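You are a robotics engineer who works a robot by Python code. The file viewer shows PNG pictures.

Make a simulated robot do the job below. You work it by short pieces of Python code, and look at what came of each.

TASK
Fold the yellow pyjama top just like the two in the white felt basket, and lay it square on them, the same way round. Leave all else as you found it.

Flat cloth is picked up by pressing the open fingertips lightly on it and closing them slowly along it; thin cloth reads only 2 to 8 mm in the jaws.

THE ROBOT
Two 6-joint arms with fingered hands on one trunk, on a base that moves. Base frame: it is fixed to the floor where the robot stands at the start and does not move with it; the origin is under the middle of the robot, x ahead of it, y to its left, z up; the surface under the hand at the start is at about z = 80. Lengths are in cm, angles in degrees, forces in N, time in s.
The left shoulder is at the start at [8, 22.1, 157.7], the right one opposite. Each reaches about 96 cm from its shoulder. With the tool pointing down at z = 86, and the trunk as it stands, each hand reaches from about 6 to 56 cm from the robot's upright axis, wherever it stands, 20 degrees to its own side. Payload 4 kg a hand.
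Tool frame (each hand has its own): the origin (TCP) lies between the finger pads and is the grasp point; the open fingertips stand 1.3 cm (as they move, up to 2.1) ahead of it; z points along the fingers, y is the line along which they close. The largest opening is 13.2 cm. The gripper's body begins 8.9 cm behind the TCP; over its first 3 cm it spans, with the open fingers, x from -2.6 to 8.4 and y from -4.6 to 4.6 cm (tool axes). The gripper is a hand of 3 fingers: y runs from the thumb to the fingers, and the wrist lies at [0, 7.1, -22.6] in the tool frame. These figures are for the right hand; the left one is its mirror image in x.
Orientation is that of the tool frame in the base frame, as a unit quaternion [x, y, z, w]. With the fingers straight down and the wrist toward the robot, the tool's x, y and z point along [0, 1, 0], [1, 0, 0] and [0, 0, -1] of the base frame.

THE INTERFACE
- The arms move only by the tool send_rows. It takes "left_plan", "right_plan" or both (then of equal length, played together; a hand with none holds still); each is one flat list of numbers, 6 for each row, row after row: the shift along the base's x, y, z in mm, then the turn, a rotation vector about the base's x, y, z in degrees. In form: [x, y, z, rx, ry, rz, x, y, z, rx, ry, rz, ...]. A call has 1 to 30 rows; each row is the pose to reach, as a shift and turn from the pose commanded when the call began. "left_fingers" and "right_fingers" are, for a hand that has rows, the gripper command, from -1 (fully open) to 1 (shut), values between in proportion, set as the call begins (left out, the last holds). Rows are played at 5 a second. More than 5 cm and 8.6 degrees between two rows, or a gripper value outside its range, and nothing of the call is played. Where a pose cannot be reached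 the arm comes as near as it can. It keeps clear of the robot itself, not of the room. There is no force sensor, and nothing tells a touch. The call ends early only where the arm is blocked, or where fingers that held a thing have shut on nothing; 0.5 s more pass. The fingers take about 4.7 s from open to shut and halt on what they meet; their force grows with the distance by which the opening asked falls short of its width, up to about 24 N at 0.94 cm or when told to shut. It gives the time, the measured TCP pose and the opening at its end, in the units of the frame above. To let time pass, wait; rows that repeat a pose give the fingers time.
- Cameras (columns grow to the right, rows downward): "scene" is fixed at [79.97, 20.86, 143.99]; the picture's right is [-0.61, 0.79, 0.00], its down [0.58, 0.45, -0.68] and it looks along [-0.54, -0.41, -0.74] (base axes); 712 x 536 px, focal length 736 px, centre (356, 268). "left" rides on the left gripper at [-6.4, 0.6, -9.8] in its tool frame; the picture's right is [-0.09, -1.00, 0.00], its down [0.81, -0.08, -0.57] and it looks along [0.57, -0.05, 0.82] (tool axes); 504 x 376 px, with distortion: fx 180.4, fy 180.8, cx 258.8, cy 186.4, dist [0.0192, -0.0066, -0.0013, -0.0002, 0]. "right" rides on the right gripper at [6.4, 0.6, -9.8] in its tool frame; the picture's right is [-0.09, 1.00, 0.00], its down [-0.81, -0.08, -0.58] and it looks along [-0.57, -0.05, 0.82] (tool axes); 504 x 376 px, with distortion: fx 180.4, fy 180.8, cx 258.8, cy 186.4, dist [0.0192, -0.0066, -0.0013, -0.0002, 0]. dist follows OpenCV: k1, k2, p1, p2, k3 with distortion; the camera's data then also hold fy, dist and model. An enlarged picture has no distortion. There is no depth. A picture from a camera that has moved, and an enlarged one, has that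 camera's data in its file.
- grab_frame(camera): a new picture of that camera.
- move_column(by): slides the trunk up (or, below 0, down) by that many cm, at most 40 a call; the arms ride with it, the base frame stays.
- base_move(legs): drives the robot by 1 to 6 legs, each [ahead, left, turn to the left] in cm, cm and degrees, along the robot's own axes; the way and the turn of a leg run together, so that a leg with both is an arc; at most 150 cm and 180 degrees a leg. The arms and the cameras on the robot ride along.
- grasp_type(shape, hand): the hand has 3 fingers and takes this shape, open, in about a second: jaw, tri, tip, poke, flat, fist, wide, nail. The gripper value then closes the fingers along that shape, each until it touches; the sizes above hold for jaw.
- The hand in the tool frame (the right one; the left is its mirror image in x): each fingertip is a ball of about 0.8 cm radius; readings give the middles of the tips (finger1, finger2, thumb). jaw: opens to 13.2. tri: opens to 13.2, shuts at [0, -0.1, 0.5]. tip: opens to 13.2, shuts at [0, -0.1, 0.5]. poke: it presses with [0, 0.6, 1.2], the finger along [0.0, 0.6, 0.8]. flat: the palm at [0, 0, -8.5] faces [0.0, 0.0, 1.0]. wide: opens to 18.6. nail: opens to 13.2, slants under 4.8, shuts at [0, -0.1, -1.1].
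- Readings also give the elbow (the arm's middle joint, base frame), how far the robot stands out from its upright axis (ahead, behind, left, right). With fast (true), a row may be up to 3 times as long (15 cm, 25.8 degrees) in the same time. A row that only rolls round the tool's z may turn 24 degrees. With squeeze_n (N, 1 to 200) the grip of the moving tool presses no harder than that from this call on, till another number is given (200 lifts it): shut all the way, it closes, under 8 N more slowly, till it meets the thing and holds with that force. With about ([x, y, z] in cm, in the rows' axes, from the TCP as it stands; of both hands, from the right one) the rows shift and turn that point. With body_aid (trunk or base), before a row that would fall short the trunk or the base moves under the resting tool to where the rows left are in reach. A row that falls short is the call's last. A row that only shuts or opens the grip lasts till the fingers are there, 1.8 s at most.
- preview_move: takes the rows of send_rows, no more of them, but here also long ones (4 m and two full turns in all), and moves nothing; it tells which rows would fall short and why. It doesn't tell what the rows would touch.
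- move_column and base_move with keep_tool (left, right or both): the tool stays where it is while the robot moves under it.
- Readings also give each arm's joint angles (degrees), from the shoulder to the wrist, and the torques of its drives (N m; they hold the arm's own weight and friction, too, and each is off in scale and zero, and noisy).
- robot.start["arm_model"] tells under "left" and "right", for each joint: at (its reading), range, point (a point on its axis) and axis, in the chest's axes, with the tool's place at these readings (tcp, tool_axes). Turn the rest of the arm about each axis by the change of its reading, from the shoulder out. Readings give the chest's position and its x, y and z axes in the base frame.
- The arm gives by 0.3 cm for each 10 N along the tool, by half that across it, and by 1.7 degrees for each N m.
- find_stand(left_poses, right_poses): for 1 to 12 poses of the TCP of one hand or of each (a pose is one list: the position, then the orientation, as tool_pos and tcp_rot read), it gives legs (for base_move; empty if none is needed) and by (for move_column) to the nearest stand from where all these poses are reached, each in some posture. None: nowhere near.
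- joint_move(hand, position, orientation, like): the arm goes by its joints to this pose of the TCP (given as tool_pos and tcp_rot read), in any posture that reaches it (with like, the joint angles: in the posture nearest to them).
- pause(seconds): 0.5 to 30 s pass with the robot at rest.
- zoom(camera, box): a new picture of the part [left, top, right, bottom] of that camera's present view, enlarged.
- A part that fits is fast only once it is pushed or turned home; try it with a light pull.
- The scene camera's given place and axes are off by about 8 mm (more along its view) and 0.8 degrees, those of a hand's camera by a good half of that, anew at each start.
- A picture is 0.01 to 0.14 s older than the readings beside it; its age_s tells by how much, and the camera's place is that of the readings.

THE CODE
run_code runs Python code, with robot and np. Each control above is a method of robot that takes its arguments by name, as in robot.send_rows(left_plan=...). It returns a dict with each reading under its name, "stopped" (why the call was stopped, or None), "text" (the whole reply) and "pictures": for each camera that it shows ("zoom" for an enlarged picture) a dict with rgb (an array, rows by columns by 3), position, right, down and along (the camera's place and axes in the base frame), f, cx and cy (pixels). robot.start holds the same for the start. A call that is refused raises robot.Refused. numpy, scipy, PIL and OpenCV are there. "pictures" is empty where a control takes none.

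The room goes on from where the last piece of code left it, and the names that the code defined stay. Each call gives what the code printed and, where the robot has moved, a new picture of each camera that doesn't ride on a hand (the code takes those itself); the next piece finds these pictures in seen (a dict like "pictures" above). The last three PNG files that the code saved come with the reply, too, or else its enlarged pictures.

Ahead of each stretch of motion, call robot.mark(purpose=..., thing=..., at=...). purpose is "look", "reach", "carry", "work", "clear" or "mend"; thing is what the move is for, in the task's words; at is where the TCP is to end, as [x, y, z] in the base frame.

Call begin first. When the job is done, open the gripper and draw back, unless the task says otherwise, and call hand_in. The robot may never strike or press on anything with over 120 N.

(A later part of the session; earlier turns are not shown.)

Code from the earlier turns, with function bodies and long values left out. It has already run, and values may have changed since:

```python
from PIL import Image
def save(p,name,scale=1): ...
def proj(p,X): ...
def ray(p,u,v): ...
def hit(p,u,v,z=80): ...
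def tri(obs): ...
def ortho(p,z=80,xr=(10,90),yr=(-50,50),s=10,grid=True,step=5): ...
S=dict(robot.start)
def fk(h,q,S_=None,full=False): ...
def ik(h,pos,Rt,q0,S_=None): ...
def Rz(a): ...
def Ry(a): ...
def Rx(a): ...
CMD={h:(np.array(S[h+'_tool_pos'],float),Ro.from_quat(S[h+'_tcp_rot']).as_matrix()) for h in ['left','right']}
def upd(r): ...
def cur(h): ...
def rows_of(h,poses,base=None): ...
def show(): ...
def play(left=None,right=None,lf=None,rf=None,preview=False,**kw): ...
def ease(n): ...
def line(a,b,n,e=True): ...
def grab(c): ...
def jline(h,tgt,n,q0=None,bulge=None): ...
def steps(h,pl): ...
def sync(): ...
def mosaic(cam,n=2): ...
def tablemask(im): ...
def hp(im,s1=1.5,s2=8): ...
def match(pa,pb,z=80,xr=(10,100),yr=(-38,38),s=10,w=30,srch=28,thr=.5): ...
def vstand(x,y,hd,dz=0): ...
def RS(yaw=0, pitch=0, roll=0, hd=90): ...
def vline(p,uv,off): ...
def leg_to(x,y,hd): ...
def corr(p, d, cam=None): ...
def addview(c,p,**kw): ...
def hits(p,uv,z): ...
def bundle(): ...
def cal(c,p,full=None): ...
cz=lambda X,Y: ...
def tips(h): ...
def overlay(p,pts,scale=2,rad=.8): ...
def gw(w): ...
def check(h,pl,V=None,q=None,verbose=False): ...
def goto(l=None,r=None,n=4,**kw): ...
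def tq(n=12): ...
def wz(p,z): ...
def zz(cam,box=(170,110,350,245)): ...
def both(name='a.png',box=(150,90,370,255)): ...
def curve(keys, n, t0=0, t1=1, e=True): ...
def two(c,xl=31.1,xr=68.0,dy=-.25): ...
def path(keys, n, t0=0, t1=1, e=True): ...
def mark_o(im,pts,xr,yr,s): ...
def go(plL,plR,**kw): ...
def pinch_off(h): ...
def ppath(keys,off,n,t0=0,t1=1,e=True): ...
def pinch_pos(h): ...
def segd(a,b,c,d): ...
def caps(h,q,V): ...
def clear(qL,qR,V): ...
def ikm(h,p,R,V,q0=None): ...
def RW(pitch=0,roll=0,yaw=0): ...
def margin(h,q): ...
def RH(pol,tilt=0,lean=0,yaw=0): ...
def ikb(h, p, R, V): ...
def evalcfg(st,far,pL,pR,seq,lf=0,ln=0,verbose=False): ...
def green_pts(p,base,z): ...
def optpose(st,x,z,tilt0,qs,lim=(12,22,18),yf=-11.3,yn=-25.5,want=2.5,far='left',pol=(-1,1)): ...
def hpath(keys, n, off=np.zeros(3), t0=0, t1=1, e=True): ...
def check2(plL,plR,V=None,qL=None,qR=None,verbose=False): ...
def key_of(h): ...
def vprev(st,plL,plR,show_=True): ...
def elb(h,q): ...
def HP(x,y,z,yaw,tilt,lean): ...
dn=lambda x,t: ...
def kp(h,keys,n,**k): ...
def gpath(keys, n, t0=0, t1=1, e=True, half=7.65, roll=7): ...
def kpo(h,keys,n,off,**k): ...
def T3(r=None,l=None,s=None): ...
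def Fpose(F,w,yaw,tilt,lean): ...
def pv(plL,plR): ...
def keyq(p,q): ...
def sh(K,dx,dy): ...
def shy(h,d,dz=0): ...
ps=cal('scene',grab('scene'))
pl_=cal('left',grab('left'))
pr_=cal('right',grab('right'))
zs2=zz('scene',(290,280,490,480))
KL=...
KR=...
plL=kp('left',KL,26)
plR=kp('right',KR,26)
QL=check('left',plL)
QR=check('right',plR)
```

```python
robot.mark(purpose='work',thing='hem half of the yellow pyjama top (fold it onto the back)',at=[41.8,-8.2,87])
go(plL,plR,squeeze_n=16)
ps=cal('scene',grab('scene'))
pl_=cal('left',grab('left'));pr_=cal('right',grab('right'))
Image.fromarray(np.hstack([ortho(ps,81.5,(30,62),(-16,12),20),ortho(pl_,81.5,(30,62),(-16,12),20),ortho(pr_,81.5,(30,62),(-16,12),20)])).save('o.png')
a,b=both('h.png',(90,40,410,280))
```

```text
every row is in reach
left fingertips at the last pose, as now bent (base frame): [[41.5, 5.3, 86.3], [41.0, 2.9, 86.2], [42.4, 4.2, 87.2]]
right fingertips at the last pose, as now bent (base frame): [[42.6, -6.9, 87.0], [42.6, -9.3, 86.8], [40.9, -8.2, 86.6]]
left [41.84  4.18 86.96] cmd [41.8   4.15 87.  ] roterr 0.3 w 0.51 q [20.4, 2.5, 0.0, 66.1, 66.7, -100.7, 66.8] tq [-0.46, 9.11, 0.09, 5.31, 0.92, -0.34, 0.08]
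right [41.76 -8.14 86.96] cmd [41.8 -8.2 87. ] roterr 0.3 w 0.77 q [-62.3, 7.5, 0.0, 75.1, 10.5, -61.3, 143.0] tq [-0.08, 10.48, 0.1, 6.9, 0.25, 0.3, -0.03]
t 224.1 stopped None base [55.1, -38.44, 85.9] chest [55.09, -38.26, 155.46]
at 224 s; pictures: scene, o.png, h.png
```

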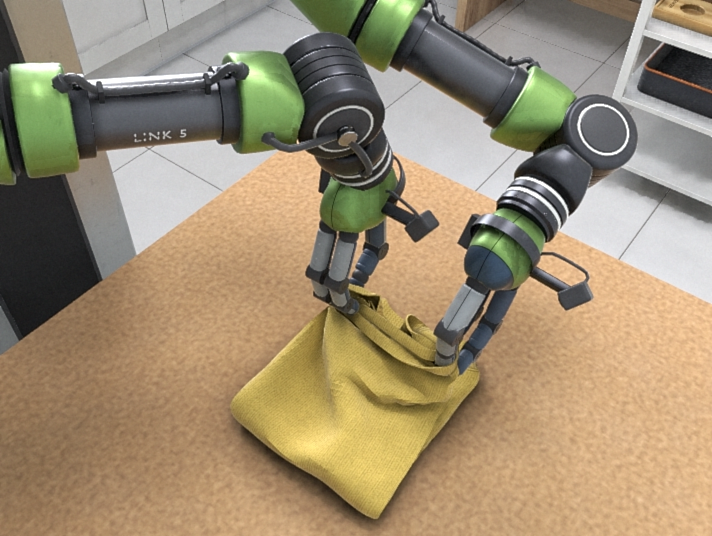

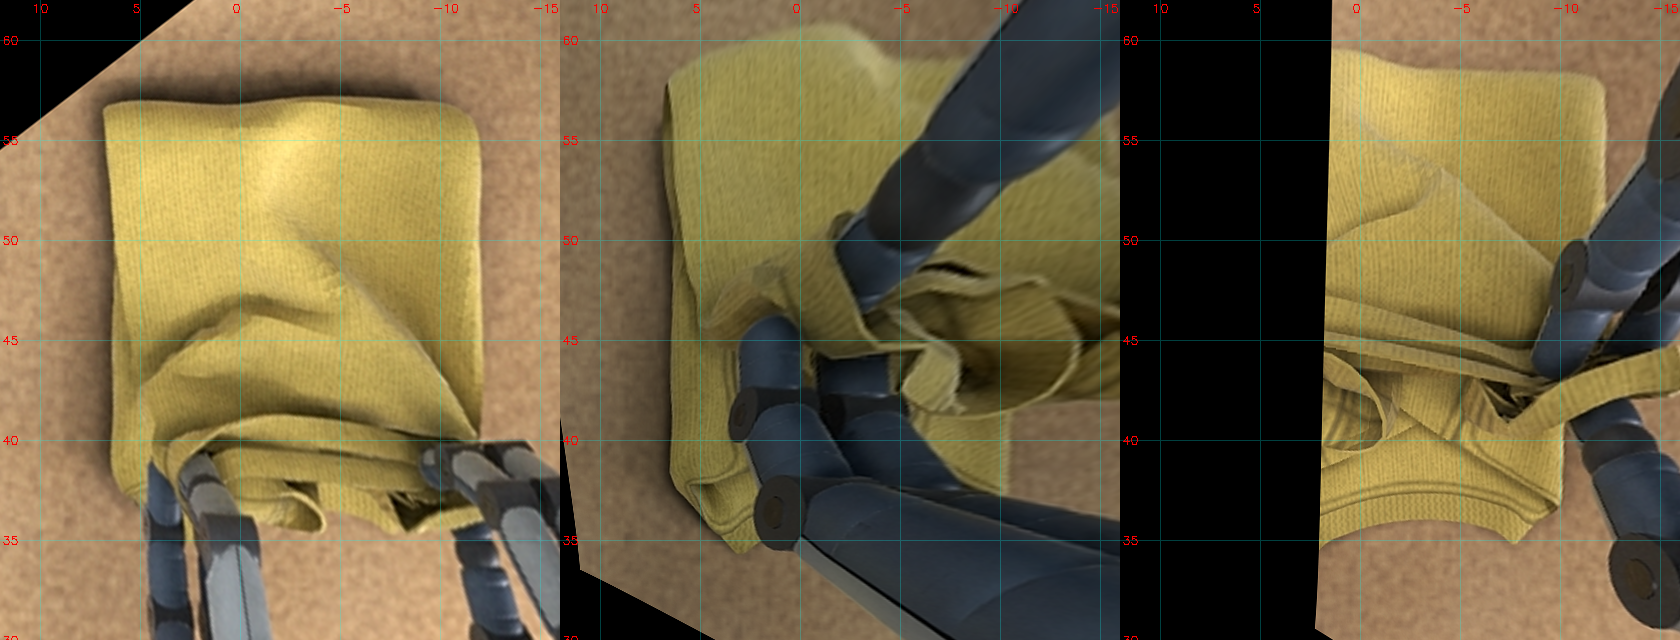

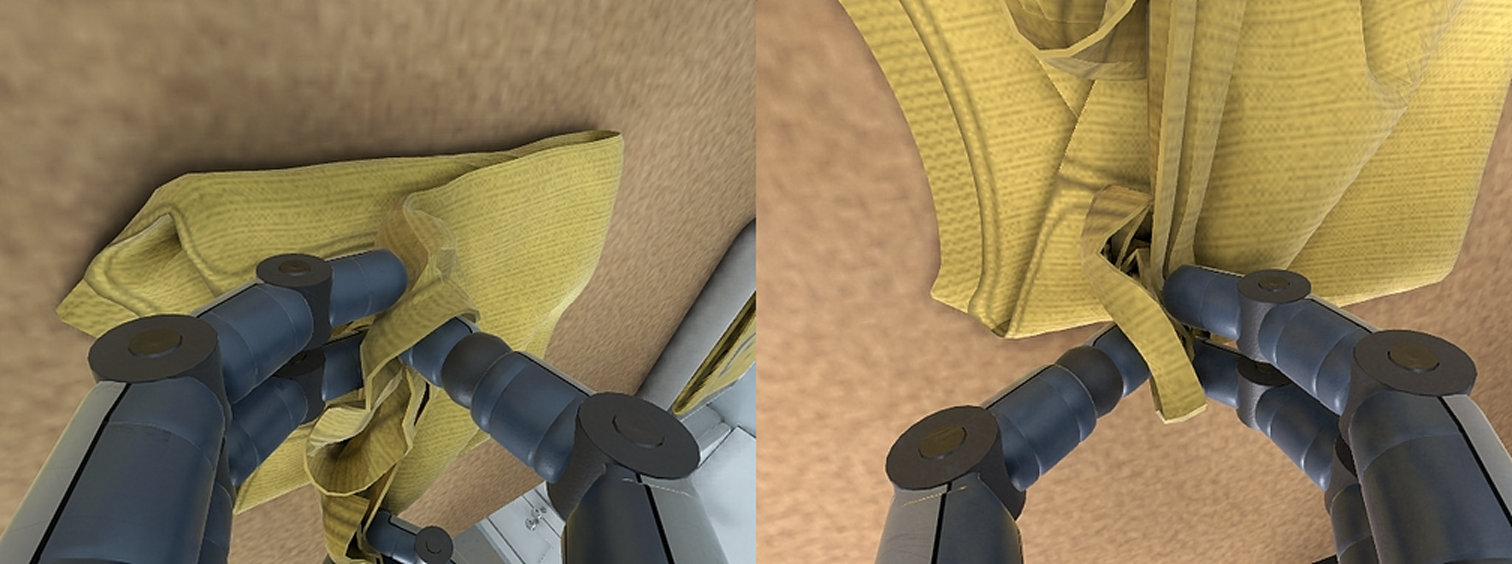

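```python
plL=kp('left',[[1,39.9,4.7,84.4,180,33,-4]],5);plR=kp('right',[[1,39.9,-8.6,84.3,0,18,3]],5)
check2(plL,plR)
go(plL,plR)
ps=cal('scene',grab('scene'))
pl_=cal('left',grab('left'));pr_=cal('right',grab('right'))
Image.fromarray(np.hstack([ortho(ps,81.7,(30,62),(-16,12),20),ortho(pl_,81.7,(30,62),(-16,12),20),ortho(pr_,81.7,(30,62),(-16,12),20)])).save('o.png')
a,b=both('h.png',(90,40,410,280))
zs2=zz('scene',(220,270,520,530));save(zs2,'zs.png',1.3)
```

```text
left max err 0.00 qmin [  21.    4.    0.   54.   64. -101.   60.] qmax [  23.    8.    0.   63.   66. -100.   66.] max dq 2.7
right max err 0.00 qmin [-64.   8.   0.  64.  11. -61. 143.] qmax [-62.  13.   0.  73.  11. -56. 143.] max dq 2.7
clear (np.float64(0.3321424931062982), 'fore', 'wr') [0.8 0.6 0.5 0.4 0.3]
every row is in reach
left fingertips at the last pose, as now bent (base frame): [[39.6, 5.9, 83.6], [39.4, 3.5, 83.7], [40.4, 4.7, 84.6]]
right fingertips at the last pose, as now bent (base frame): [[40.6, -7.3, 84.3], [40.6, -9.7, 84.1], [39.1, -8.6, 83.9]]
left [39.95  4.75 84.37] cmd [39.9  4.7 84.4] roterr 0.1 w 0.51 q [23.0, 7.2, 0.0, 55.1, 64.5, -100.4, 60.1] tq [0.28, 11.82, 0.04, 4.75, 0.88, -0.24, -0.13]
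right [39.9  -8.51 84.31] cmd [39.9 -8.6 84.3] roterr 0.2 w 0.77 q [-63.8, 12.3, 0.0, 64.2, 10.8, -56.7, 143.6] tq [-1.07, 12.08, 0.24, 6.02, 0.51, 0.23, 0.24]
t 225.5 stopped None base [55.1, -38.44, 85.9] chest [55.03, -38.22, 155.46]
at 227 s; pictures: scene, o.png, h.png, zs.png
```

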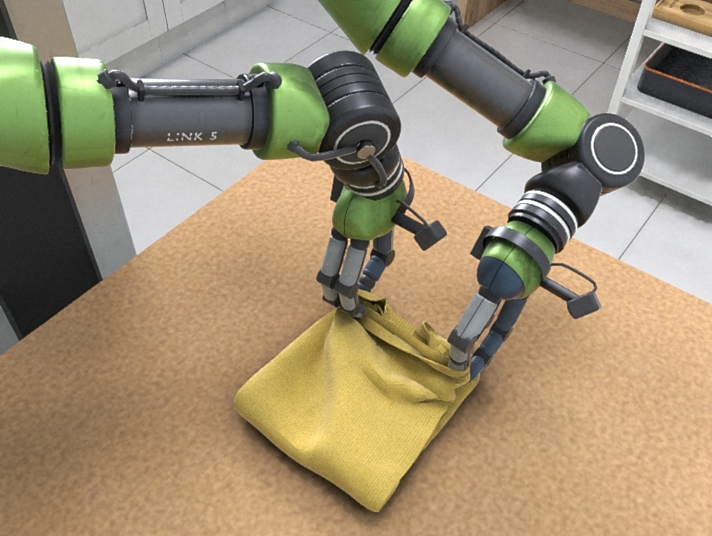

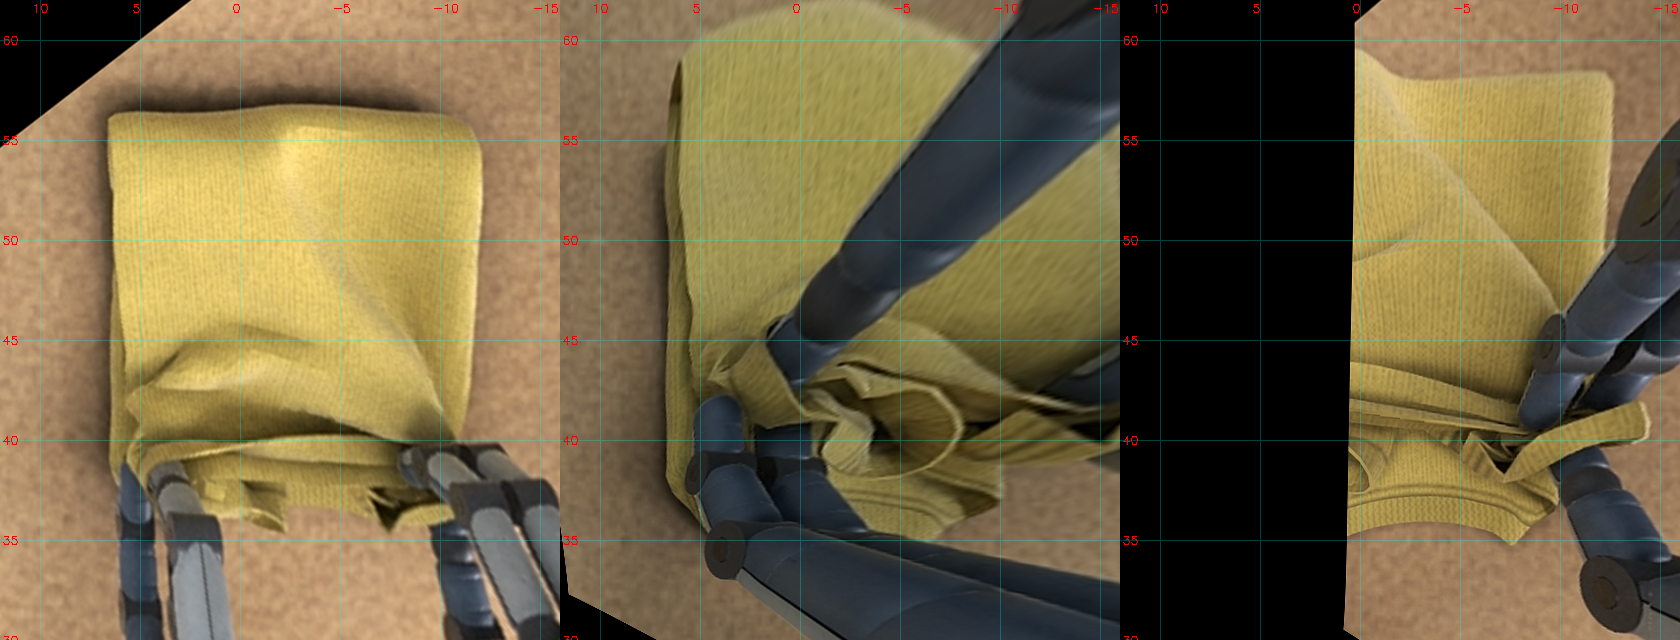

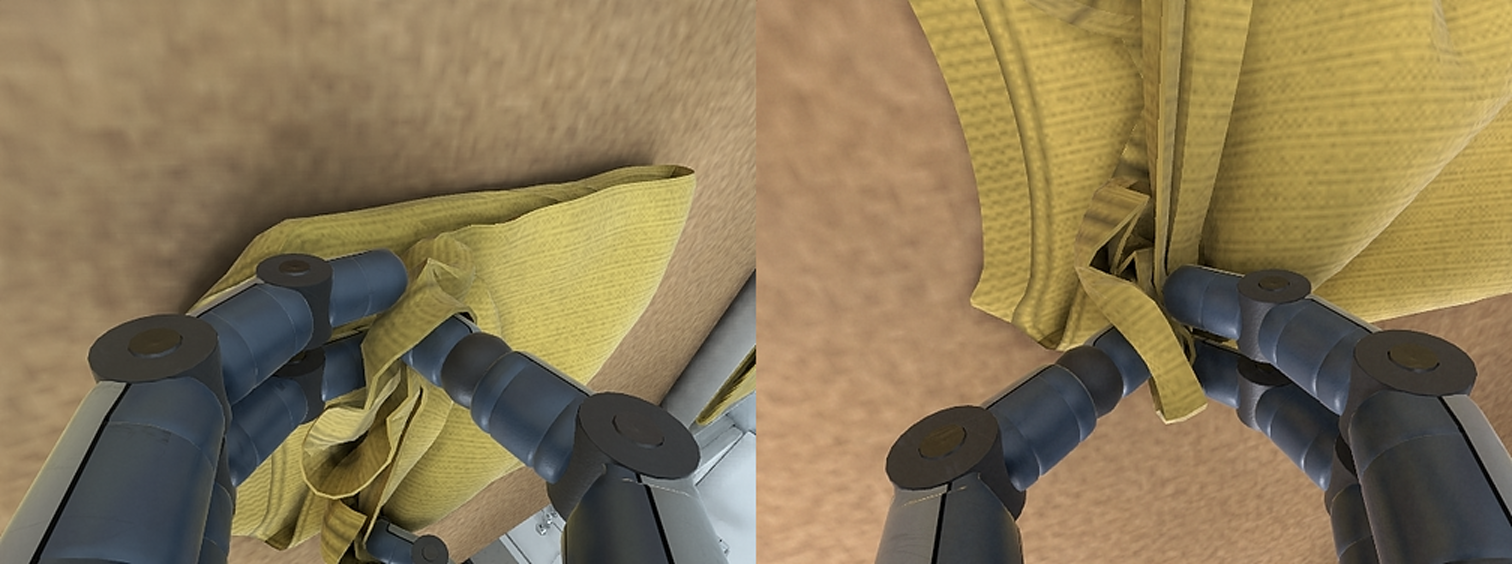

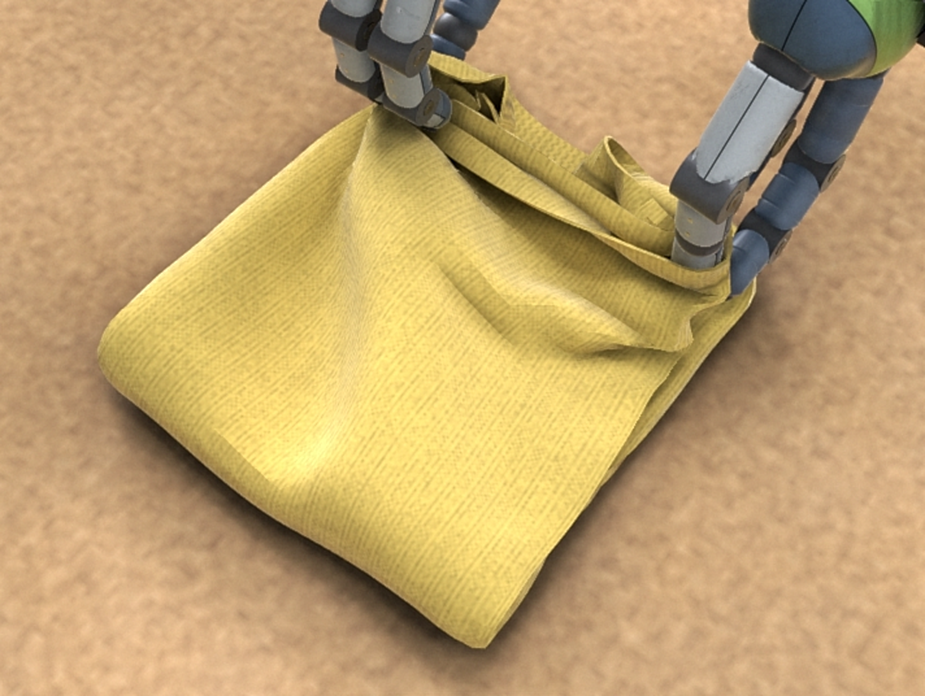

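```python
plL=kp('left',[[.35,38.2,4.7,84.1,180,27,-4],[.75,33.8,4.7,83.5,180,20,-4],[1,32.3,4.8,85.5,180,20,-4]],14)
plR=kp('right',[[.35,38.3,-8.6,83.9,0,10,4],[.75,34,-8.6,83.4,0,3,5],[1,32.8,-8.7,85.5,0,1,6]],14)
check2(plL,plR);print(steps('left',plL),steps('right',plR));t=pv(plL,plR);print(t)
print([((p+R@np.array([0,2.3,.5])).round(1)[[0,2]],(p+R@np.array([0,-2.3,.5])).round(1)[[0,2]]) for p,R in plL[3:12:2]])
if 'every row' in t:
    robot.mark(purpose='clear',thing='hem of the yellow pyjama top',at=[32.8,-8.7,85.5])
    go(plL,plR,lf=gw(3),rf=gw(3))
    ps=cal('scene',grab('scene'))
    pl_=cal('left',grab('left'));pr_=cal('right',grab('right'))
    Image.fromarray(np.hstack([ortho(ps,81.7,(30,62),(-16,12),20),ortho(pl_,81.7,(30,62),(-16,12),20),ortho(pr_,81.7,(30,62),(-16,12),20)])).save('o.png')
    a,b=both('h.png',(130,40,450,280))
    zs2=zz('scene',(220,270,520,530));save(zs2,'zs.png',1.3)
```

```text
left max err 0.00 qmin [  23.    6.    0.   55.   52. -103.   60.] qmax [ 28.   8.   0.  66.  64. -98.  64.] max dq 2.0
right max err 0.00 qmin [-65.  10.   0.  60.  12. -56. 135.] qmax [-63.  13.   0.  66.  22. -40. 143.] max dq 2.3
clear (np.float64(0.6271122745341025), 'fore', 'wr') [0.6 1.  1.3 1.7 2.  2.2 2.2 2.2 2.2 2.3 2.4 2.3 2.1 1.9]
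(np.float64(1.1532473564832675), np.float64(2.0303464515200234)) (np.float64(1.1476856763271917), np.float64(1.7893394506018137))
every row is in reach
[(array([37.1, 82.7]), array([41.1, 84.9])), (array([35.8, 82.6]), array([40. , 84.6])), (array([33.6, 82.4]), array([37.9, 84.1])), (array([31.7, 82.2]), array([36.1, 83.8])), (array([30.8, 83.1]), array([35.1, 84.7]))]
every row is in reach
left fingertips at the last pose, as now bent (base frame): [[31.9, 6.0, 84.8], [31.7, 3.6, 85.0], [32.8, 4.8, 85.5]]
right fingertips at the last pose, as now bent (base frame): [[33.4, -7.4, 85.3], [33.4, -9.8, 85.0], [31.9, -8.6, 85.4]]
left [32.41  4.81 85.38] cmd [32.3  4.8 85.5] roterr 0.2 w 3.14 q [28.2, 5.0, 0.0, 66.9, 52.2, -102.9, 64.2] tq [0.31, 9.9, 0.06, 5.27, 0.67, -0.54, 0.1]
right [32.83 -8.65 85.44] cmd [32.8 -8.7 85.5] roterr 0.5 w 2.98 q [-65.5, 11.5, 0.0, 65.5, 20.2, -41.6, 138.4] tq [0.08, 12.47, -0.16, 6.59, 0.15, 0.43, 0.0]
t 231.6 stopped None base [55.1, -38.44, 85.9] chest [55.04, -38.26, 155.46]
at 232 s; pictures: scene, o.png, h.png, zs.png
```

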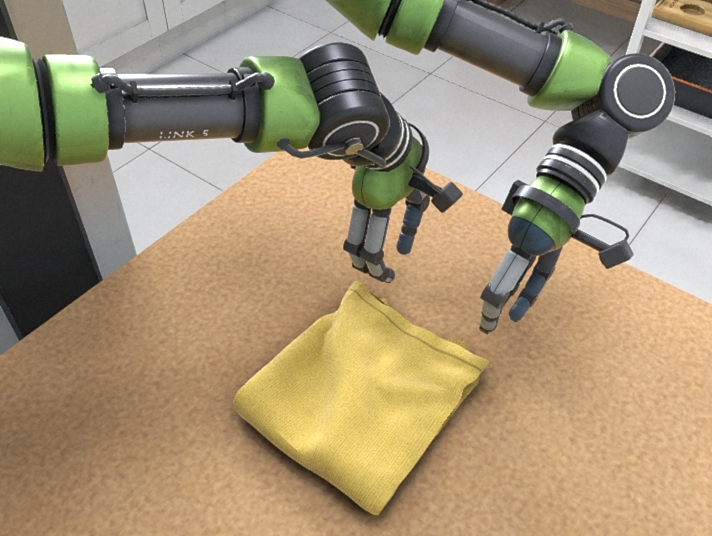

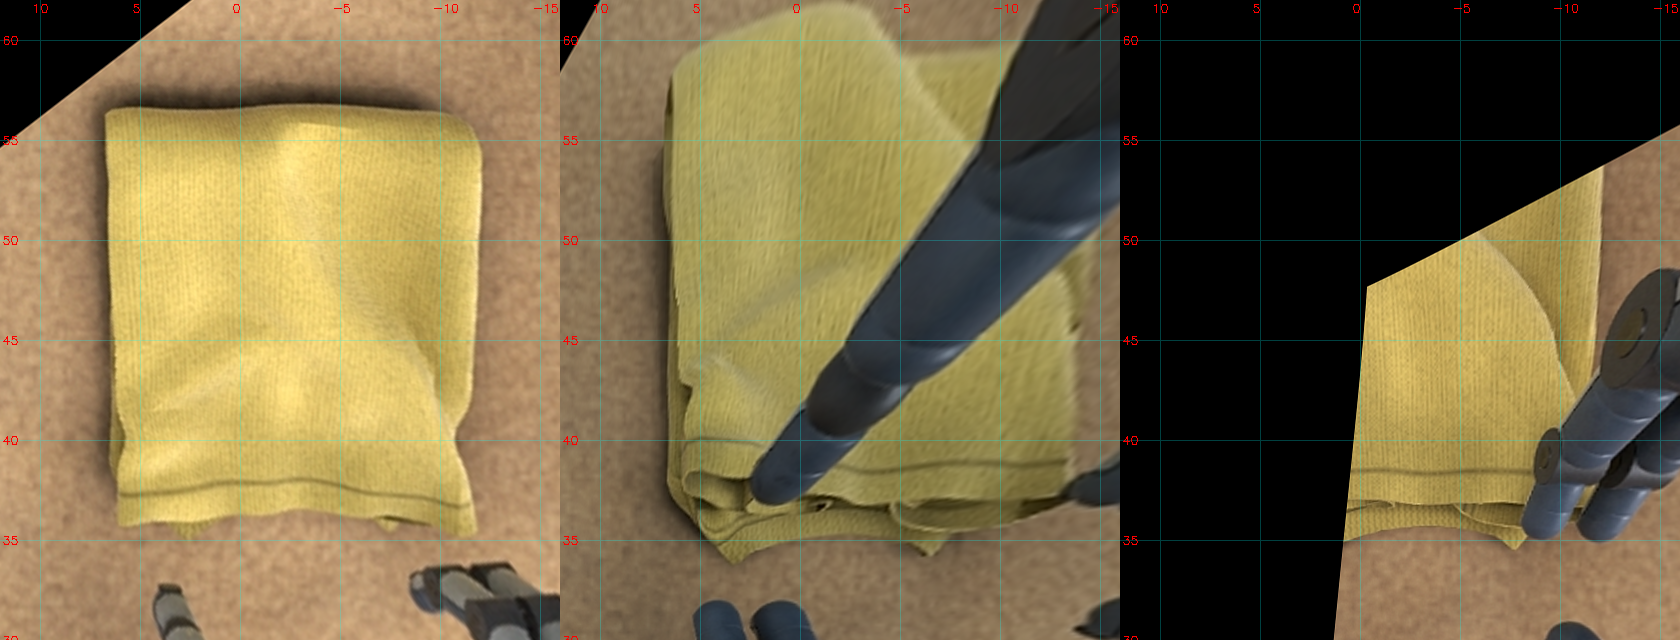

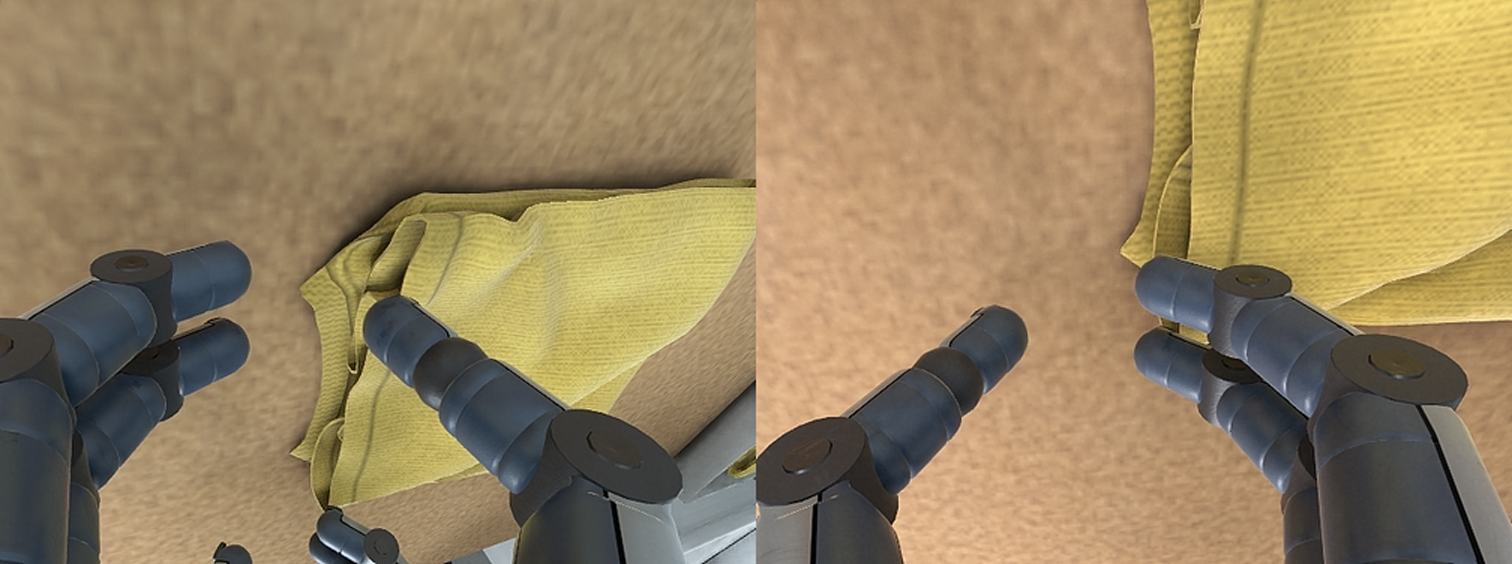

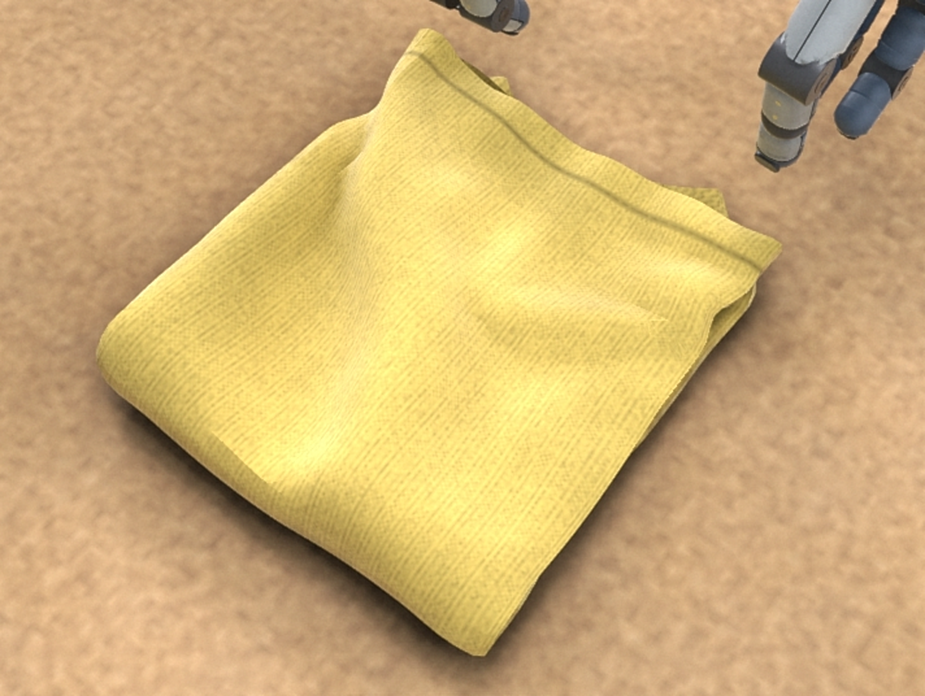

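```python
import io,contextlib,itertools
def quiet(f,*a,**k):
    with contextlib.redirect_stdout(io.StringIO()): return f(*a,**k)
def evalp(L,Rr,V,qL=None,qR=None):
    qL=np.array([-20,10,0,70,-30,-90,-40.]) if qL is None else qL;qR=np.array([-10,10,0,70,-20,-90,-40.]) if qR is None else qR
    E=0;C=99;QL=[];QR=[]
    for a,b in zip(L,Rr):
        qL,e1=ik('left',*a,qL,V);qR,e2=ik('right',*b,qR,V);E=max(E,e1,e2);QL.append(qL);QR.append(qR)
        A=caps('left',qL,V);B=caps('right',qR,V)
        c=min((segd(x[0],x[1],y[0],y[1])-x[2]-y[2]) for i,x in A.items() for j,y in B.items() if not(i=='cam' and j=='cam'));C=min(C,c)
    return round(E,2),round(C,1),np.array(QL),np.array(QR)
PK=[[0,55.5,-2.5,81.4,0,-3],[.2,55.3,-2.5,87,3,10],[.6,55,-4,98,15,28],[1,58,-7,108,35,40]]
L,Rr=gpath([[-.01,*PK[0][1:]]]+PK,7,e=False,half=7.4,roll=8)
L0,R0_=gpath([[0,*PK[0][1:]],[1,*PK[0][1:]]],1,half=7.4,roll=8)
for st in [(55.1,-38.44,85.9,-2.2),(55,-40,75,-2.2),(50,-42,70,-2.2),(48,-44,60,-2.2),(52,-44,60,-2.2),(48,-46,50,-2.2),(54,-45,55,-2.2),(46,-43,65,-2.2)]:
    E,C,QL,QR=evalp(L0+L,R0_+Rr,vstand(*st));print(st,E,C,QL[0].round(),QR[0].round(),QL[-1].round(),QR[-1].round())
```

```text
(55.1, -38.44, 85.9, -2.2) 1.01 -0.1 [-35.  25.   0.  36. -28. -96. -48.] [-41. -17.   0.  87.  43. -45.  99.] [ -19.  -15.    0.  130.    6. -115.  -34.] [ -66.  -19.    0.  134.   -3. -109.  111.]
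(55, -40, 75, -2.2) 0.8 -0.5 [ -24.   17.    0.   49.  -28. -100.  -50.] [-46.  -9.   0.  81.  44. -50.  95.] [  -6.  -20.    0.  133.    6. -115.  -37.] [ -67.  -13.    0.  129.   -2. -110.  101.]
(50, -42, 70, -2.2) 0.81 0.9 [-22.  24.   0.  38. -26. -98. -46.] [-39.  -7.   0.  78.  46. -58.  85.] [  -8.  -17.    0.  131.    6. -115.  -29.] [ -59.  -14.    0.  130.   -0. -110.   88.]
(48, -44, 60, -2.2) 0.73 0.8 [ -12.   20.    0.   44.  -26. -100.  -47.] [-42.   1.   0.  70.  47. -62.  80.] [   2.  -19.    0.  132.    6. -115.  -30.] [ -58.   -8.    0.  125.    1. -110.   78.]
(52, -44, 60, -2.2) 0.75 -0.9 [  -8.   15.    0.   52.  -28. -101.  -51.] [-48.   3.   0.  68.  47. -58.  84.] [  11.  -21.    0.  134.    6. -115.  -39.] [ -64.   -5.    0.  121.    0. -110.   84.]
(48, -46, 50, -2.2) 0.7 -0.5 [   1.   15.    0.   52.  -28. -101.  -50.] [-49.  11.   0.  57.  48. -63.  75.] [  19.  -21.    0.  135.    6. -115.  -37.] [ -62.   -1.    0.  117.    2. -110.   73.]
(54, -45, 55, -2.2) 0.77 -2.4 [   0.   10.    0.   59.  -31. -100.  -55.] [-54.   9.   0.  61.  47. -56.  83.] [  25.  -23.    0.  136.    5. -115.  -48.] [ -69.    0.    0.  116.    0. -110.   84.]
(46, -43, 65, -2.2) 0.76 2.0 [-20.  29.   0.  30. -24. -96. -42.] [-35.  -4.   0.  75.  47. -64.  79.] [  -9.  -15.    0.  130.    6. -115.  -24.] [ -53.  -14.    0.  129.    1. -110.   78.]
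at 232 s; pictures: none, as the robot has not moved
```

```python
def clr(plL,plR,V=None,qL=None,qR=None):
    V=V or S
    QL=check('left',plL,V,qL);QR=check('right',plR,V,qR);out=[]
    for a,b in zip(QL,QR):
        A=caps('left',a,V);B=caps('right',b,V)
        c=min((segd(x[0],x[1],y[0],y[1])-x[2]-y[2],i,j) for i,x in A.items() for j,y in B.items() if not(i=='cam' and j=='cam'))
        out.append('%.1f%s/%s|%.1f'%(c[0],c[1][:2],c[2][:2],np.linalg.norm(A['cam'][0]-B['cam'][0])))
    print(' '.join(out));return QL,QR
plL=kp('left',[[.25,36,6.5,89,140,12,3],[.55,45,7.5,89.5,78,3,6],[.85,53.5,5.8,87,18,-2,-4],[1,55.3,5,85.5,0,-3,-8]],30,e=False)
plR=kp('right',[[.2,38,-10.5,88.5,0,0,8],[.6,53,-11,88,0,-3,10],[1,55.3,-9.8,85.5,0,-3,9]],30)
QL,QR=clr(plL,plR);print(steps('left',plL),steps('right',plR));print(pv(plL,plR))
PK=[[0,53.8,-2.4,81.45,0,-3],[.2,53.5,-2.4,87,2,12],[.55,53,-3,98,16,34],[.8,55,-4,106,45,45],[1,60,-5,108,86,45]]
L,Rr=gpath(PK,26,half=7.4,roll=8.5)
clr(L,Rr,None,QL[-1],QR[-1]);print(pv([plL[-1]]+L,[plR[-1]]+Rr))
```

```text
left max err 1.70 qmin [ -35.    4.    0.   52.  -29. -115.  -53.] qmax [  27.   20.    0.   81.   51. -104.   62.] max dq 5.4
right max err 0.00 qmin [-65. -21.   0.  67.  18. -49. 105.] qmax [-41.  10.   0. 101.  39. -42. 140.] max dq 3.5
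1.9fo/wr|16.3 1.8fo/wr|16.4 1.8fo/wr|16.6 1.8fo/wr|16.8 1.9fo/wr|17.0 2.2fo/wr|17.0 2.6fo/wr|17.0 3.2fo/wr|16.8 4.1fo/wr|16.5 5.1fo/wr|16.1 6.2fo/wr|15.5 7.1ha/ca|15.0 7.5ha/ca|14.3 7.9ha/ca|13.7 8.2ha/ca|13.0 8.4ha/ca|12.3 8.3ha/ca|11.6 8.0ha/ca|10.8 7.7ha/ca|10.0 7.3ha/ca|9.3 7.0ha/ca|8.6 6.7ha/ca|7.9 6.0fo/wr|7.3 5.4fo/wr|6.7 4.8fo/wr|6.3 4.3fo/wr|5.9 3.8fo/wr|5.6 3.4fo/wr|5.4 3.0fo/wr|5.1 2.7fo/wr|5.0
(np.float64(1.1287645177020837), np.float64(7.424563118762357)) (np.float64(1.8990256618012271), np.float64(0.4812073444536652))
left hand would fall short: row 10, 11, 12, 13, 14, 15, 16, 17, 18, 19, 20, 21, 22, 23, 24, 25, 26, 27, 28, 29 (row 10: joint 5 at its end (1 is at the shoulder); short by 0.4 cm and 4.0 degrees
left max err 0.00 qmin [ -42.  -26.    0.   44.  -28. -111.  -66.] qmax [ -8.  21.   0. 137.   8. -97.  37.] max dq 12.5
right max err 0.00 qmin [ -66.  -31.    0.   87.   -7. -105.   25.] qmax [-30.  -8.   0. 140.  38. -44. 132.] max dq 12.8
3.2fo/wr|5.0 2.6fo/wr|5.0 1.9fo/wr|5.0 1.3fo/wr|5.0 0.7fo/wr|5.0 0.1fo/wr|5.0 -0.5fo/wr|5.0 -0.9fo/wr|5.0 -1.3fo/wr|5.0 -1.5fo/wr|5.0 -1.6fo/wr|5.0 -1.5fo/wr|5.0 -1.3fo/wr|5.0 -1.0fo/wr|5.0 -0.3fo/wr|5.0 0.7fo/wr|5.0 2.1fo/wr|5.0 3.6fo/wr|5.0 4.7ha/ca|5.0 4.7ha/ca|5.0 4.7ha/ca|5.0 4.7ha/ca|5.0 4.7ha/ca|5.0 4.7ha/ca|5.0 4.7ha/ca|5.0 4.7ha/ca|5.0
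left hand would fall short: row 1 (row 1: joint 5 at its end (1 is at the shoulder); short by 18.4 cm and 142.0 degrees
at 232 s; pictures: scene
```

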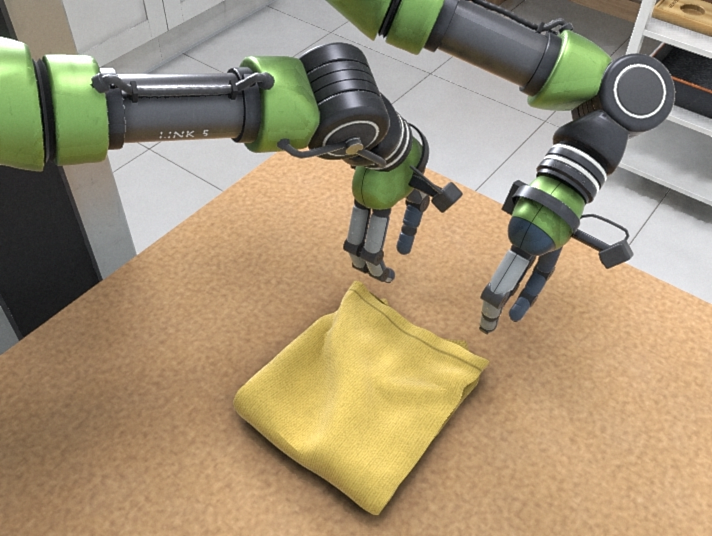

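```python
plL=kp('left',[[.25,36,7,88.3,140,12,8],[.55,45,8.8,88.3,78,1,14],[.85,53.5,6.3,86.3,18,-4,-1],[1,55.3,5,85,0,-3,-8]],30,e=False)
plR=kp('right',[[.2,38,-10.5,88.5,0,0,8],[.6,53,-11,88,0,-3,10],[1,55.3,-9.8,85,0,-3,9]],30)
QL,QR=clr(plL,plR);print(steps('left',plL),steps('right',plR));print(pv(plL,plR))
for dz in(-2.2,1):
  V=vstand(55.1,-38.44,85.9,dz);print('dz',dz)
  for z in (88,94,100,106):
    row=[]
    for yaw in (0,10,20,35):
        best=None
        for p in range(-3,50,4):
            L,Rr=gpath([[0,54,-2.4,z,yaw,p],[1,54,-2.4,z,yaw,p]],1,half=7.4,roll=8.5)
            E,C,a,b=evalp(L,Rr,V,QL[-1],QR[-1])
            if E<.02 and a[0][5]>-113.5:best=(yaw,p,C);break
        row.append(best)
    print(z,row)
```

```text
left max err 0.00 qmin [ -35.    2.    0.   50.  -29. -114.  -53.] qmax [  27.   21.    0.   82.   51. -104.   61.] max dq 5.3
right max err 0.00 qmin [-65. -21.   0.  67.  18. -49. 104.] qmax [-41.  10.   0. 101.  39. -42. 140.] max dq 3.5
1.9fo/wr|16.2 1.8fo/wr|16.3 1.8fo/wr|16.4 1.8fo/wr|16.5 1.9fo/wr|16.6 2.2fo/wr|16.6 2.6fo/wr|16.5 3.2fo/wr|16.3 4.0fo/wr|16.1 5.0fo/wr|15.7 6.1fo/wr|15.3 7.0ha/ca|14.9 7.5ha/ca|14.4 7.9ha/ca|13.8 8.2ha/ca|13.2 8.3ha/ca|12.6 8.2ha/ca|11.8 7.8ha/ca|11.0 7.4ha/ca|10.2 6.9ha/ca|9.4 6.4fo/wr|8.7 5.7fo/wr|8.0 5.1fo/wr|7.3 4.5fo/wr|6.8 4.1fo/wr|6.3 3.7fo/wr|5.9 3.5fo/wr|5.6 3.2fo/wr|5.3 3.0fo/wr|5.1 2.9fo/wr|5.0
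(np.float64(1.1365327669681988), np.float64(7.627926824993029)) (np.float64(1.8990077003841321), np.float64(0.4812073444536652))
every row is in reach
dz -2.2
88 [(0, -3, np.float64(1.6)), (10, 1, np.float64(3.0)), (20, 5, np.float64(4.1)), (35, 13, np.float64(4.7))]
94 [(0, 13, np.float64(-1.4)), (10, 21, np.float64(-0.2)), (20, 21, np.float64(2.3)), (35, 25, np.float64(4.7))]
100 [(0, 33, np.float64(-4.3)), (10, 33, np.float64(-1.7)), (20, 37, np.float64(0.1)), (35, 37, np.float64(3.9))]
106 [None, (10, 49, np.float64(-3.4)), (20, 49, np.float64(-1.1)), (35, 45, np.float64(3.4))]
dz 1
88 [(0, -3, np.float64(2.5)), (10, -3, np.float64(3.9)), (20, -3, np.float64(4.7)), (35, 1, np.float64(4.7))]
94 [(0, 5, np.float64(0.0)), (10, 9, np.float64(1.6)), (20, 13, np.float64(3.3)), (35, 17, np.float64(4.7))]
100 [(0, 21, np.float64(-2.5)), (10, 25, np.float64(-0.7)), (20, 29, np.float64(1.2)), (35, 29, np.float64(4.6))]
106 [(0, 41, np.float64(-5.2)), (10, 41, np.float64(-2.6)), (20, 41, np.float64(-0.2)), (35, 41, np.float64(3.6))]
at 232 s; pictures: scene
```

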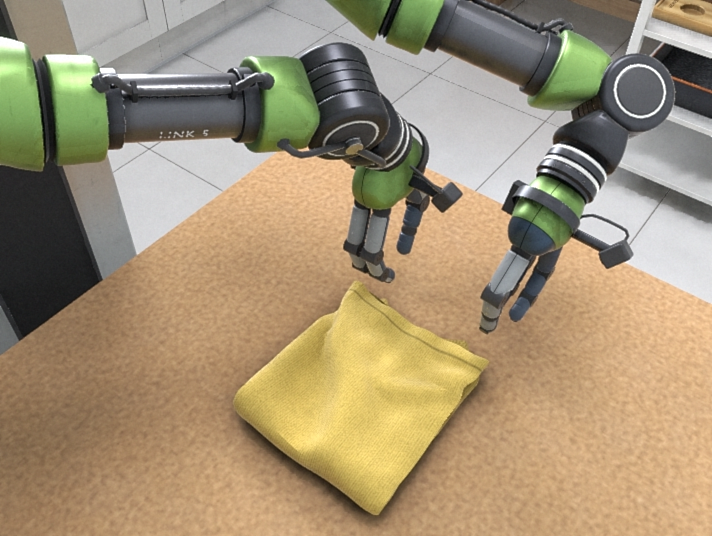

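```python
robot.mark(purpose='reach',thing='fold edge of the folded yellow pyjama top',at=[55.3,5,85])
go(plL,plR,lf=gw(4.5),rf=gw(4.5))
ps=cal('scene',grab('scene'))
pl_=cal('left',grab('left'));pr_=cal('right',grab('right'))
Image.fromarray(np.hstack([ortho(ps,81.7,(30,62),(-16,12),20),ortho(pl_,81.7,(30,62),(-16,12),20),ortho(pr_,81.7,(30,62),(-16,12),20)])).save('o.png')
a,b=both('h.png',(110,60,390,270))
print(tips('left'),tips('right'))
```

```text
every row is in reach
left fingertips at the last pose, as now bent (base frame): [[57.6, 3.8, 84.5], [57.6, 6.1, 84.2], [52.9, 5.0, 84.7]]
right fingertips at the last pose, as now bent (base frame): [[57.6, -8.5, 84.6], [57.6, -10.9, 84.2], [52.9, -9.7, 84.7]]
left [55.37  5.04 84.94] cmd [55.3  5.  85. ] roterr 0.1 w 4.54 q [-34.6, 19.8, 0.0, 51.6, -28.6, -104.7, -52.7] tq [0.4, 14.66, 0.09, 4.92, -0.43, -0.45, -0.01]
right [55.32 -9.78 85.02] cmd [55.3 -9.8 85. ] roterr 0.2 w 4.45 q [-41.8, -19.2, 0.0, 95.4, 38.8, -48.0, 105.1] tq [-0.71, 2.75, 0.35, 7.0, 0.31, 0.43, 0.02]
t 238.7 stopped None base [55.1, -38.44, 85.9] chest [55.3, -38.28, 155.46]
[array([58.45,  3.75, 84.41]), array([58.31,  6.08, 84.08]), array([52.23,  4.92, 84.68])] [array([58.3 , -8.5 , 84.52]), array([ 58.34, -10.89,  84.13]), array([52.13, -9.7 , 84.76])]
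at 239 s; pictures: scene, o.png, h.png
```

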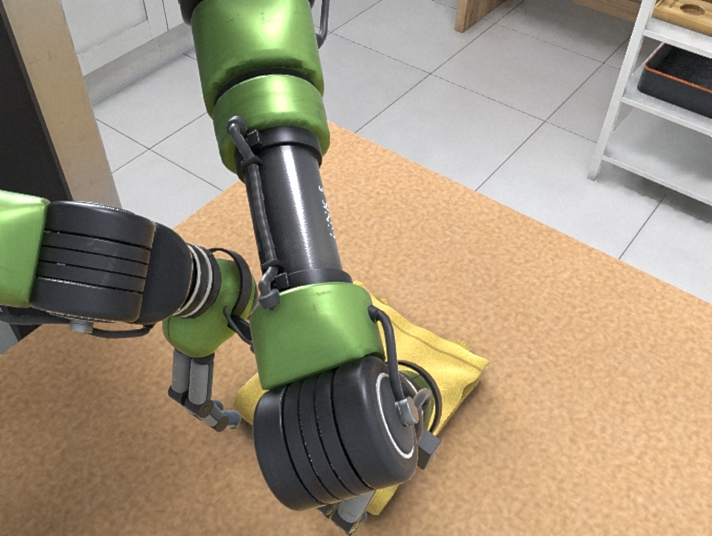

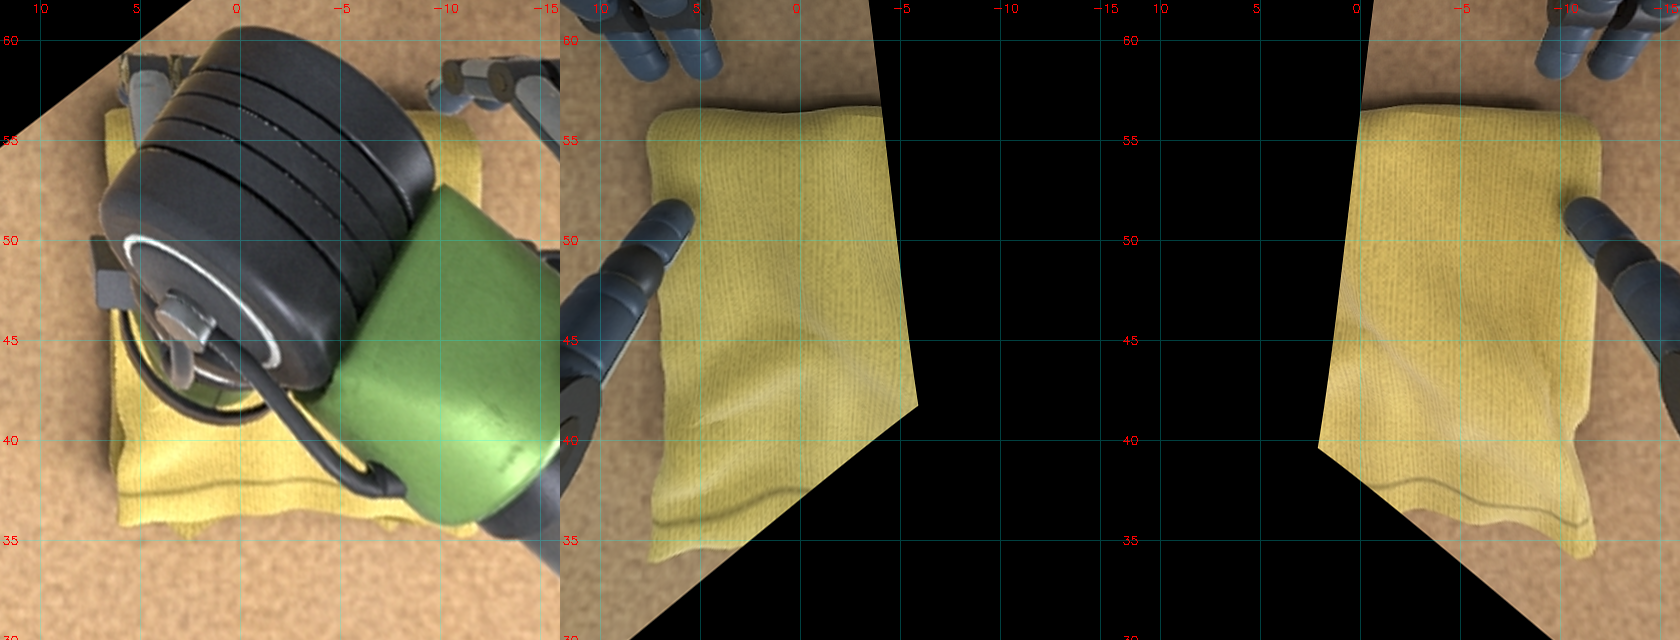

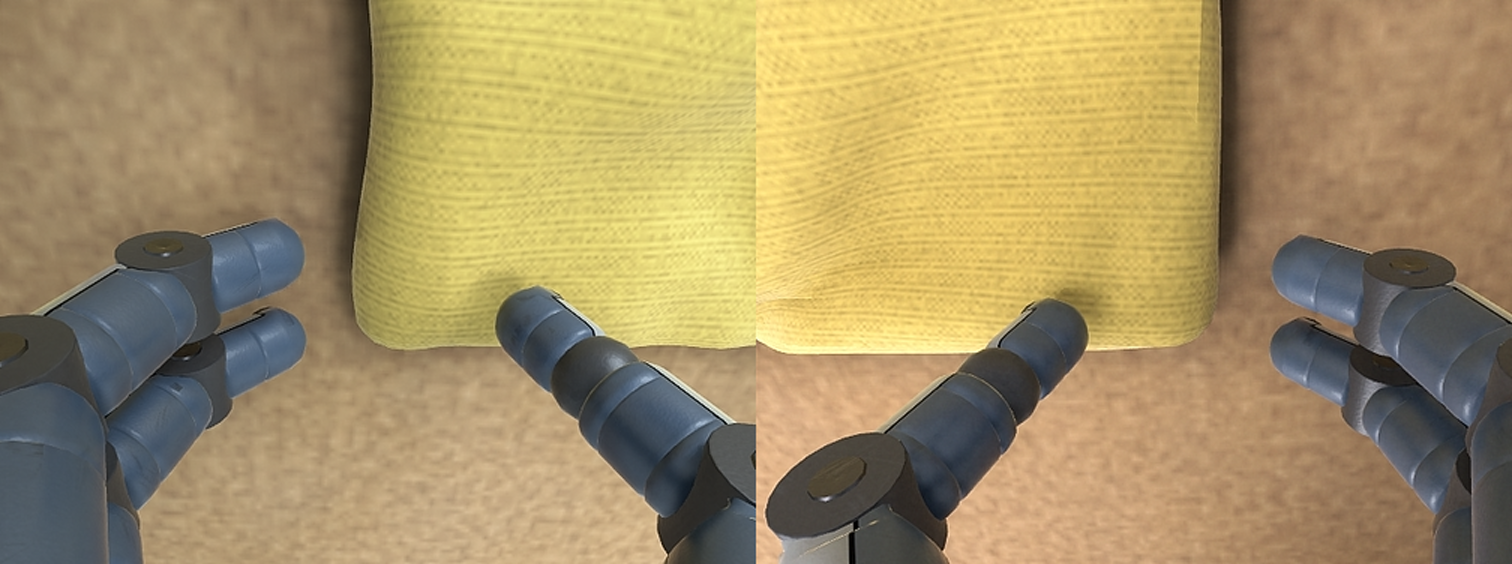

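```python
go(kp('left',[[1,55.1,5,81.5,0,-3,-8]],6),kp('right',[[1,55.1,-9.7,81.5,0,-3,9]],6))
print(tips('left'),tips('right'))
a,b=both('h0.png',(130,80,370,260))
robot.mark(purpose='work',thing='fold edge of the folded yellow pyjama top (pinch)',at=[53.6,5,81.5])
def shx(h,d,dz=0):
    p,R=CMD[h];return (p+np.array([d,0,dz]),R)
go(line(CMD['left'],shx('left',-1.25),4,e=False),line(CMD['right'],shx('right',-1.25),4,e=False),lf=gw(2.4),rf=gw(2.4),squeeze_n=12)
go(line(CMD['left'],shx('left',-.25),2,e=False)+[shx('left',-.25)]*3,line(CMD['right'],shx('right',-.25),2,e=False)+[shx('right',-.25)]*3,lf=1,rf=1,squeeze_n=14)
a,b=both('h.png',(130,80,370,260))
print(pinch_pos('left'),pinch_pos('right'))
```

```text
every row is in reach
left fingertips at the last pose, as now bent (base frame): [[58.2, 3.8, 81.0], [58.2, 6.1, 80.6], [52.0, 5.0, 81.2]]
right fingertips at the last pose, as now bent (base frame): [[58.1, -8.4, 81.0], [58.1, -10.8, 80.7], [51.9, -9.6, 81.3]]
left [55.24  5.02 81.79] cmd [55.1  5.  81.5] roterr 0.5 w 4.61 q [-34.6, 24.4, 0.0, 38.0, -28.0, -96.9, -48.3] tq [-0.14, 12.78, 0.21, 2.84, -0.05, 0.38, 0.24]
right [55.1  -9.67 81.85] cmd [55.1 -9.7 81.5] roterr 0.5 w 4.48 q [-41.6, -16.9, 0.0, 87.7, 42.7, -43.9, 99.7] tq [0.04, 0.64, 0.13, 4.0, 0.03, 0.07, 0.01]
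t 240.4 stopped None base [55.11, -38.44, 85.9] chest [55.34, -38.48, 155.49]
[array([58.32,  3.74, 81.24]), array([58.26,  6.15, 80.94]), array([52.02,  4.96, 81.6 ])] [array([58.08, -8.4 , 81.33]), array([ 58.11, -10.79,  80.94]), array([52.  , -9.58, 81.55])]
every row is in reach
left fingertips at the last pose, as now bent (base frame): [[57.0, 3.8, 81.0], [56.9, 6.1, 80.6], [50.7, 5.0, 81.2]]
right fingertips at the last pose, as now bent (base frame): [[56.9, -8.4, 81.0], [56.8, -10.8, 80.7], [50.8, -9.6, 81.3]]
left [53.94  5.12 81.67] cmd [53.85  5.   81.5 ] roterr 0.3 w 2.3 q [-33.2, 22.3, 0.0, 41.3, -28.7, -97.3, -50.0] tq [0.28, 12.78, 0.04, 3.66, -0.15, -0.01, 0.1]
right [53.76 -9.58 81.73] cmd [53.85 -9.7  81.5 ] roterr 0.2 w 2.11 q [-44.1, -15.7, 0.0, 86.6, 41.4, -42.4, 102.5] tq [0.02, 0.12, 0.09, 4.05, -0.18, 0.02, 0.06]
t 242.2 stopped None base [55.1, -38.43, 85.9] chest [55.28, -38.38, 155.47]
every row is in reach
left fingertips at the last pose, as now bent (base frame): [[55.2, 3.8, 81.1], [55.1, 6.2, 80.8], [52.2, 5.0, 81.4]]
right fingertips at the last pose, as now bent (base frame): [[55.0, -8.4, 81.3], [55.1, -10.8, 80.8], [52.2, -9.6, 81.5]]
left [53.71  5.12 81.69] cmd [53.6  5.  81.5] roterr 0.2 w 1.47 q [-33.0, 21.9, 0.0, 42.1, -28.9, -97.5, -50.4] tq [-0.01, 12.79, 0.15, 3.29, -0.02, -0.04, 0.08]
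right [53.56 -9.6  81.77] cmd [53.6 -9.7 81.5] roterr 0.2 w 1.47 q [-44.6, -15.5, 0.0, 86.6, 41.0, -42.2, 103.2] tq [-0.01, 0.87, -0.06, 3.92, 0.08, 0.01, 0.0]
t 243.9 stopped None base [55.1, -38.44, 85.9] chest [55.3, -38.39, 155.47]
[53.67  5.09 81.47] [53.61 -9.55 81.45]
at 244 s; pictures: scene, h0.png, h.png
```

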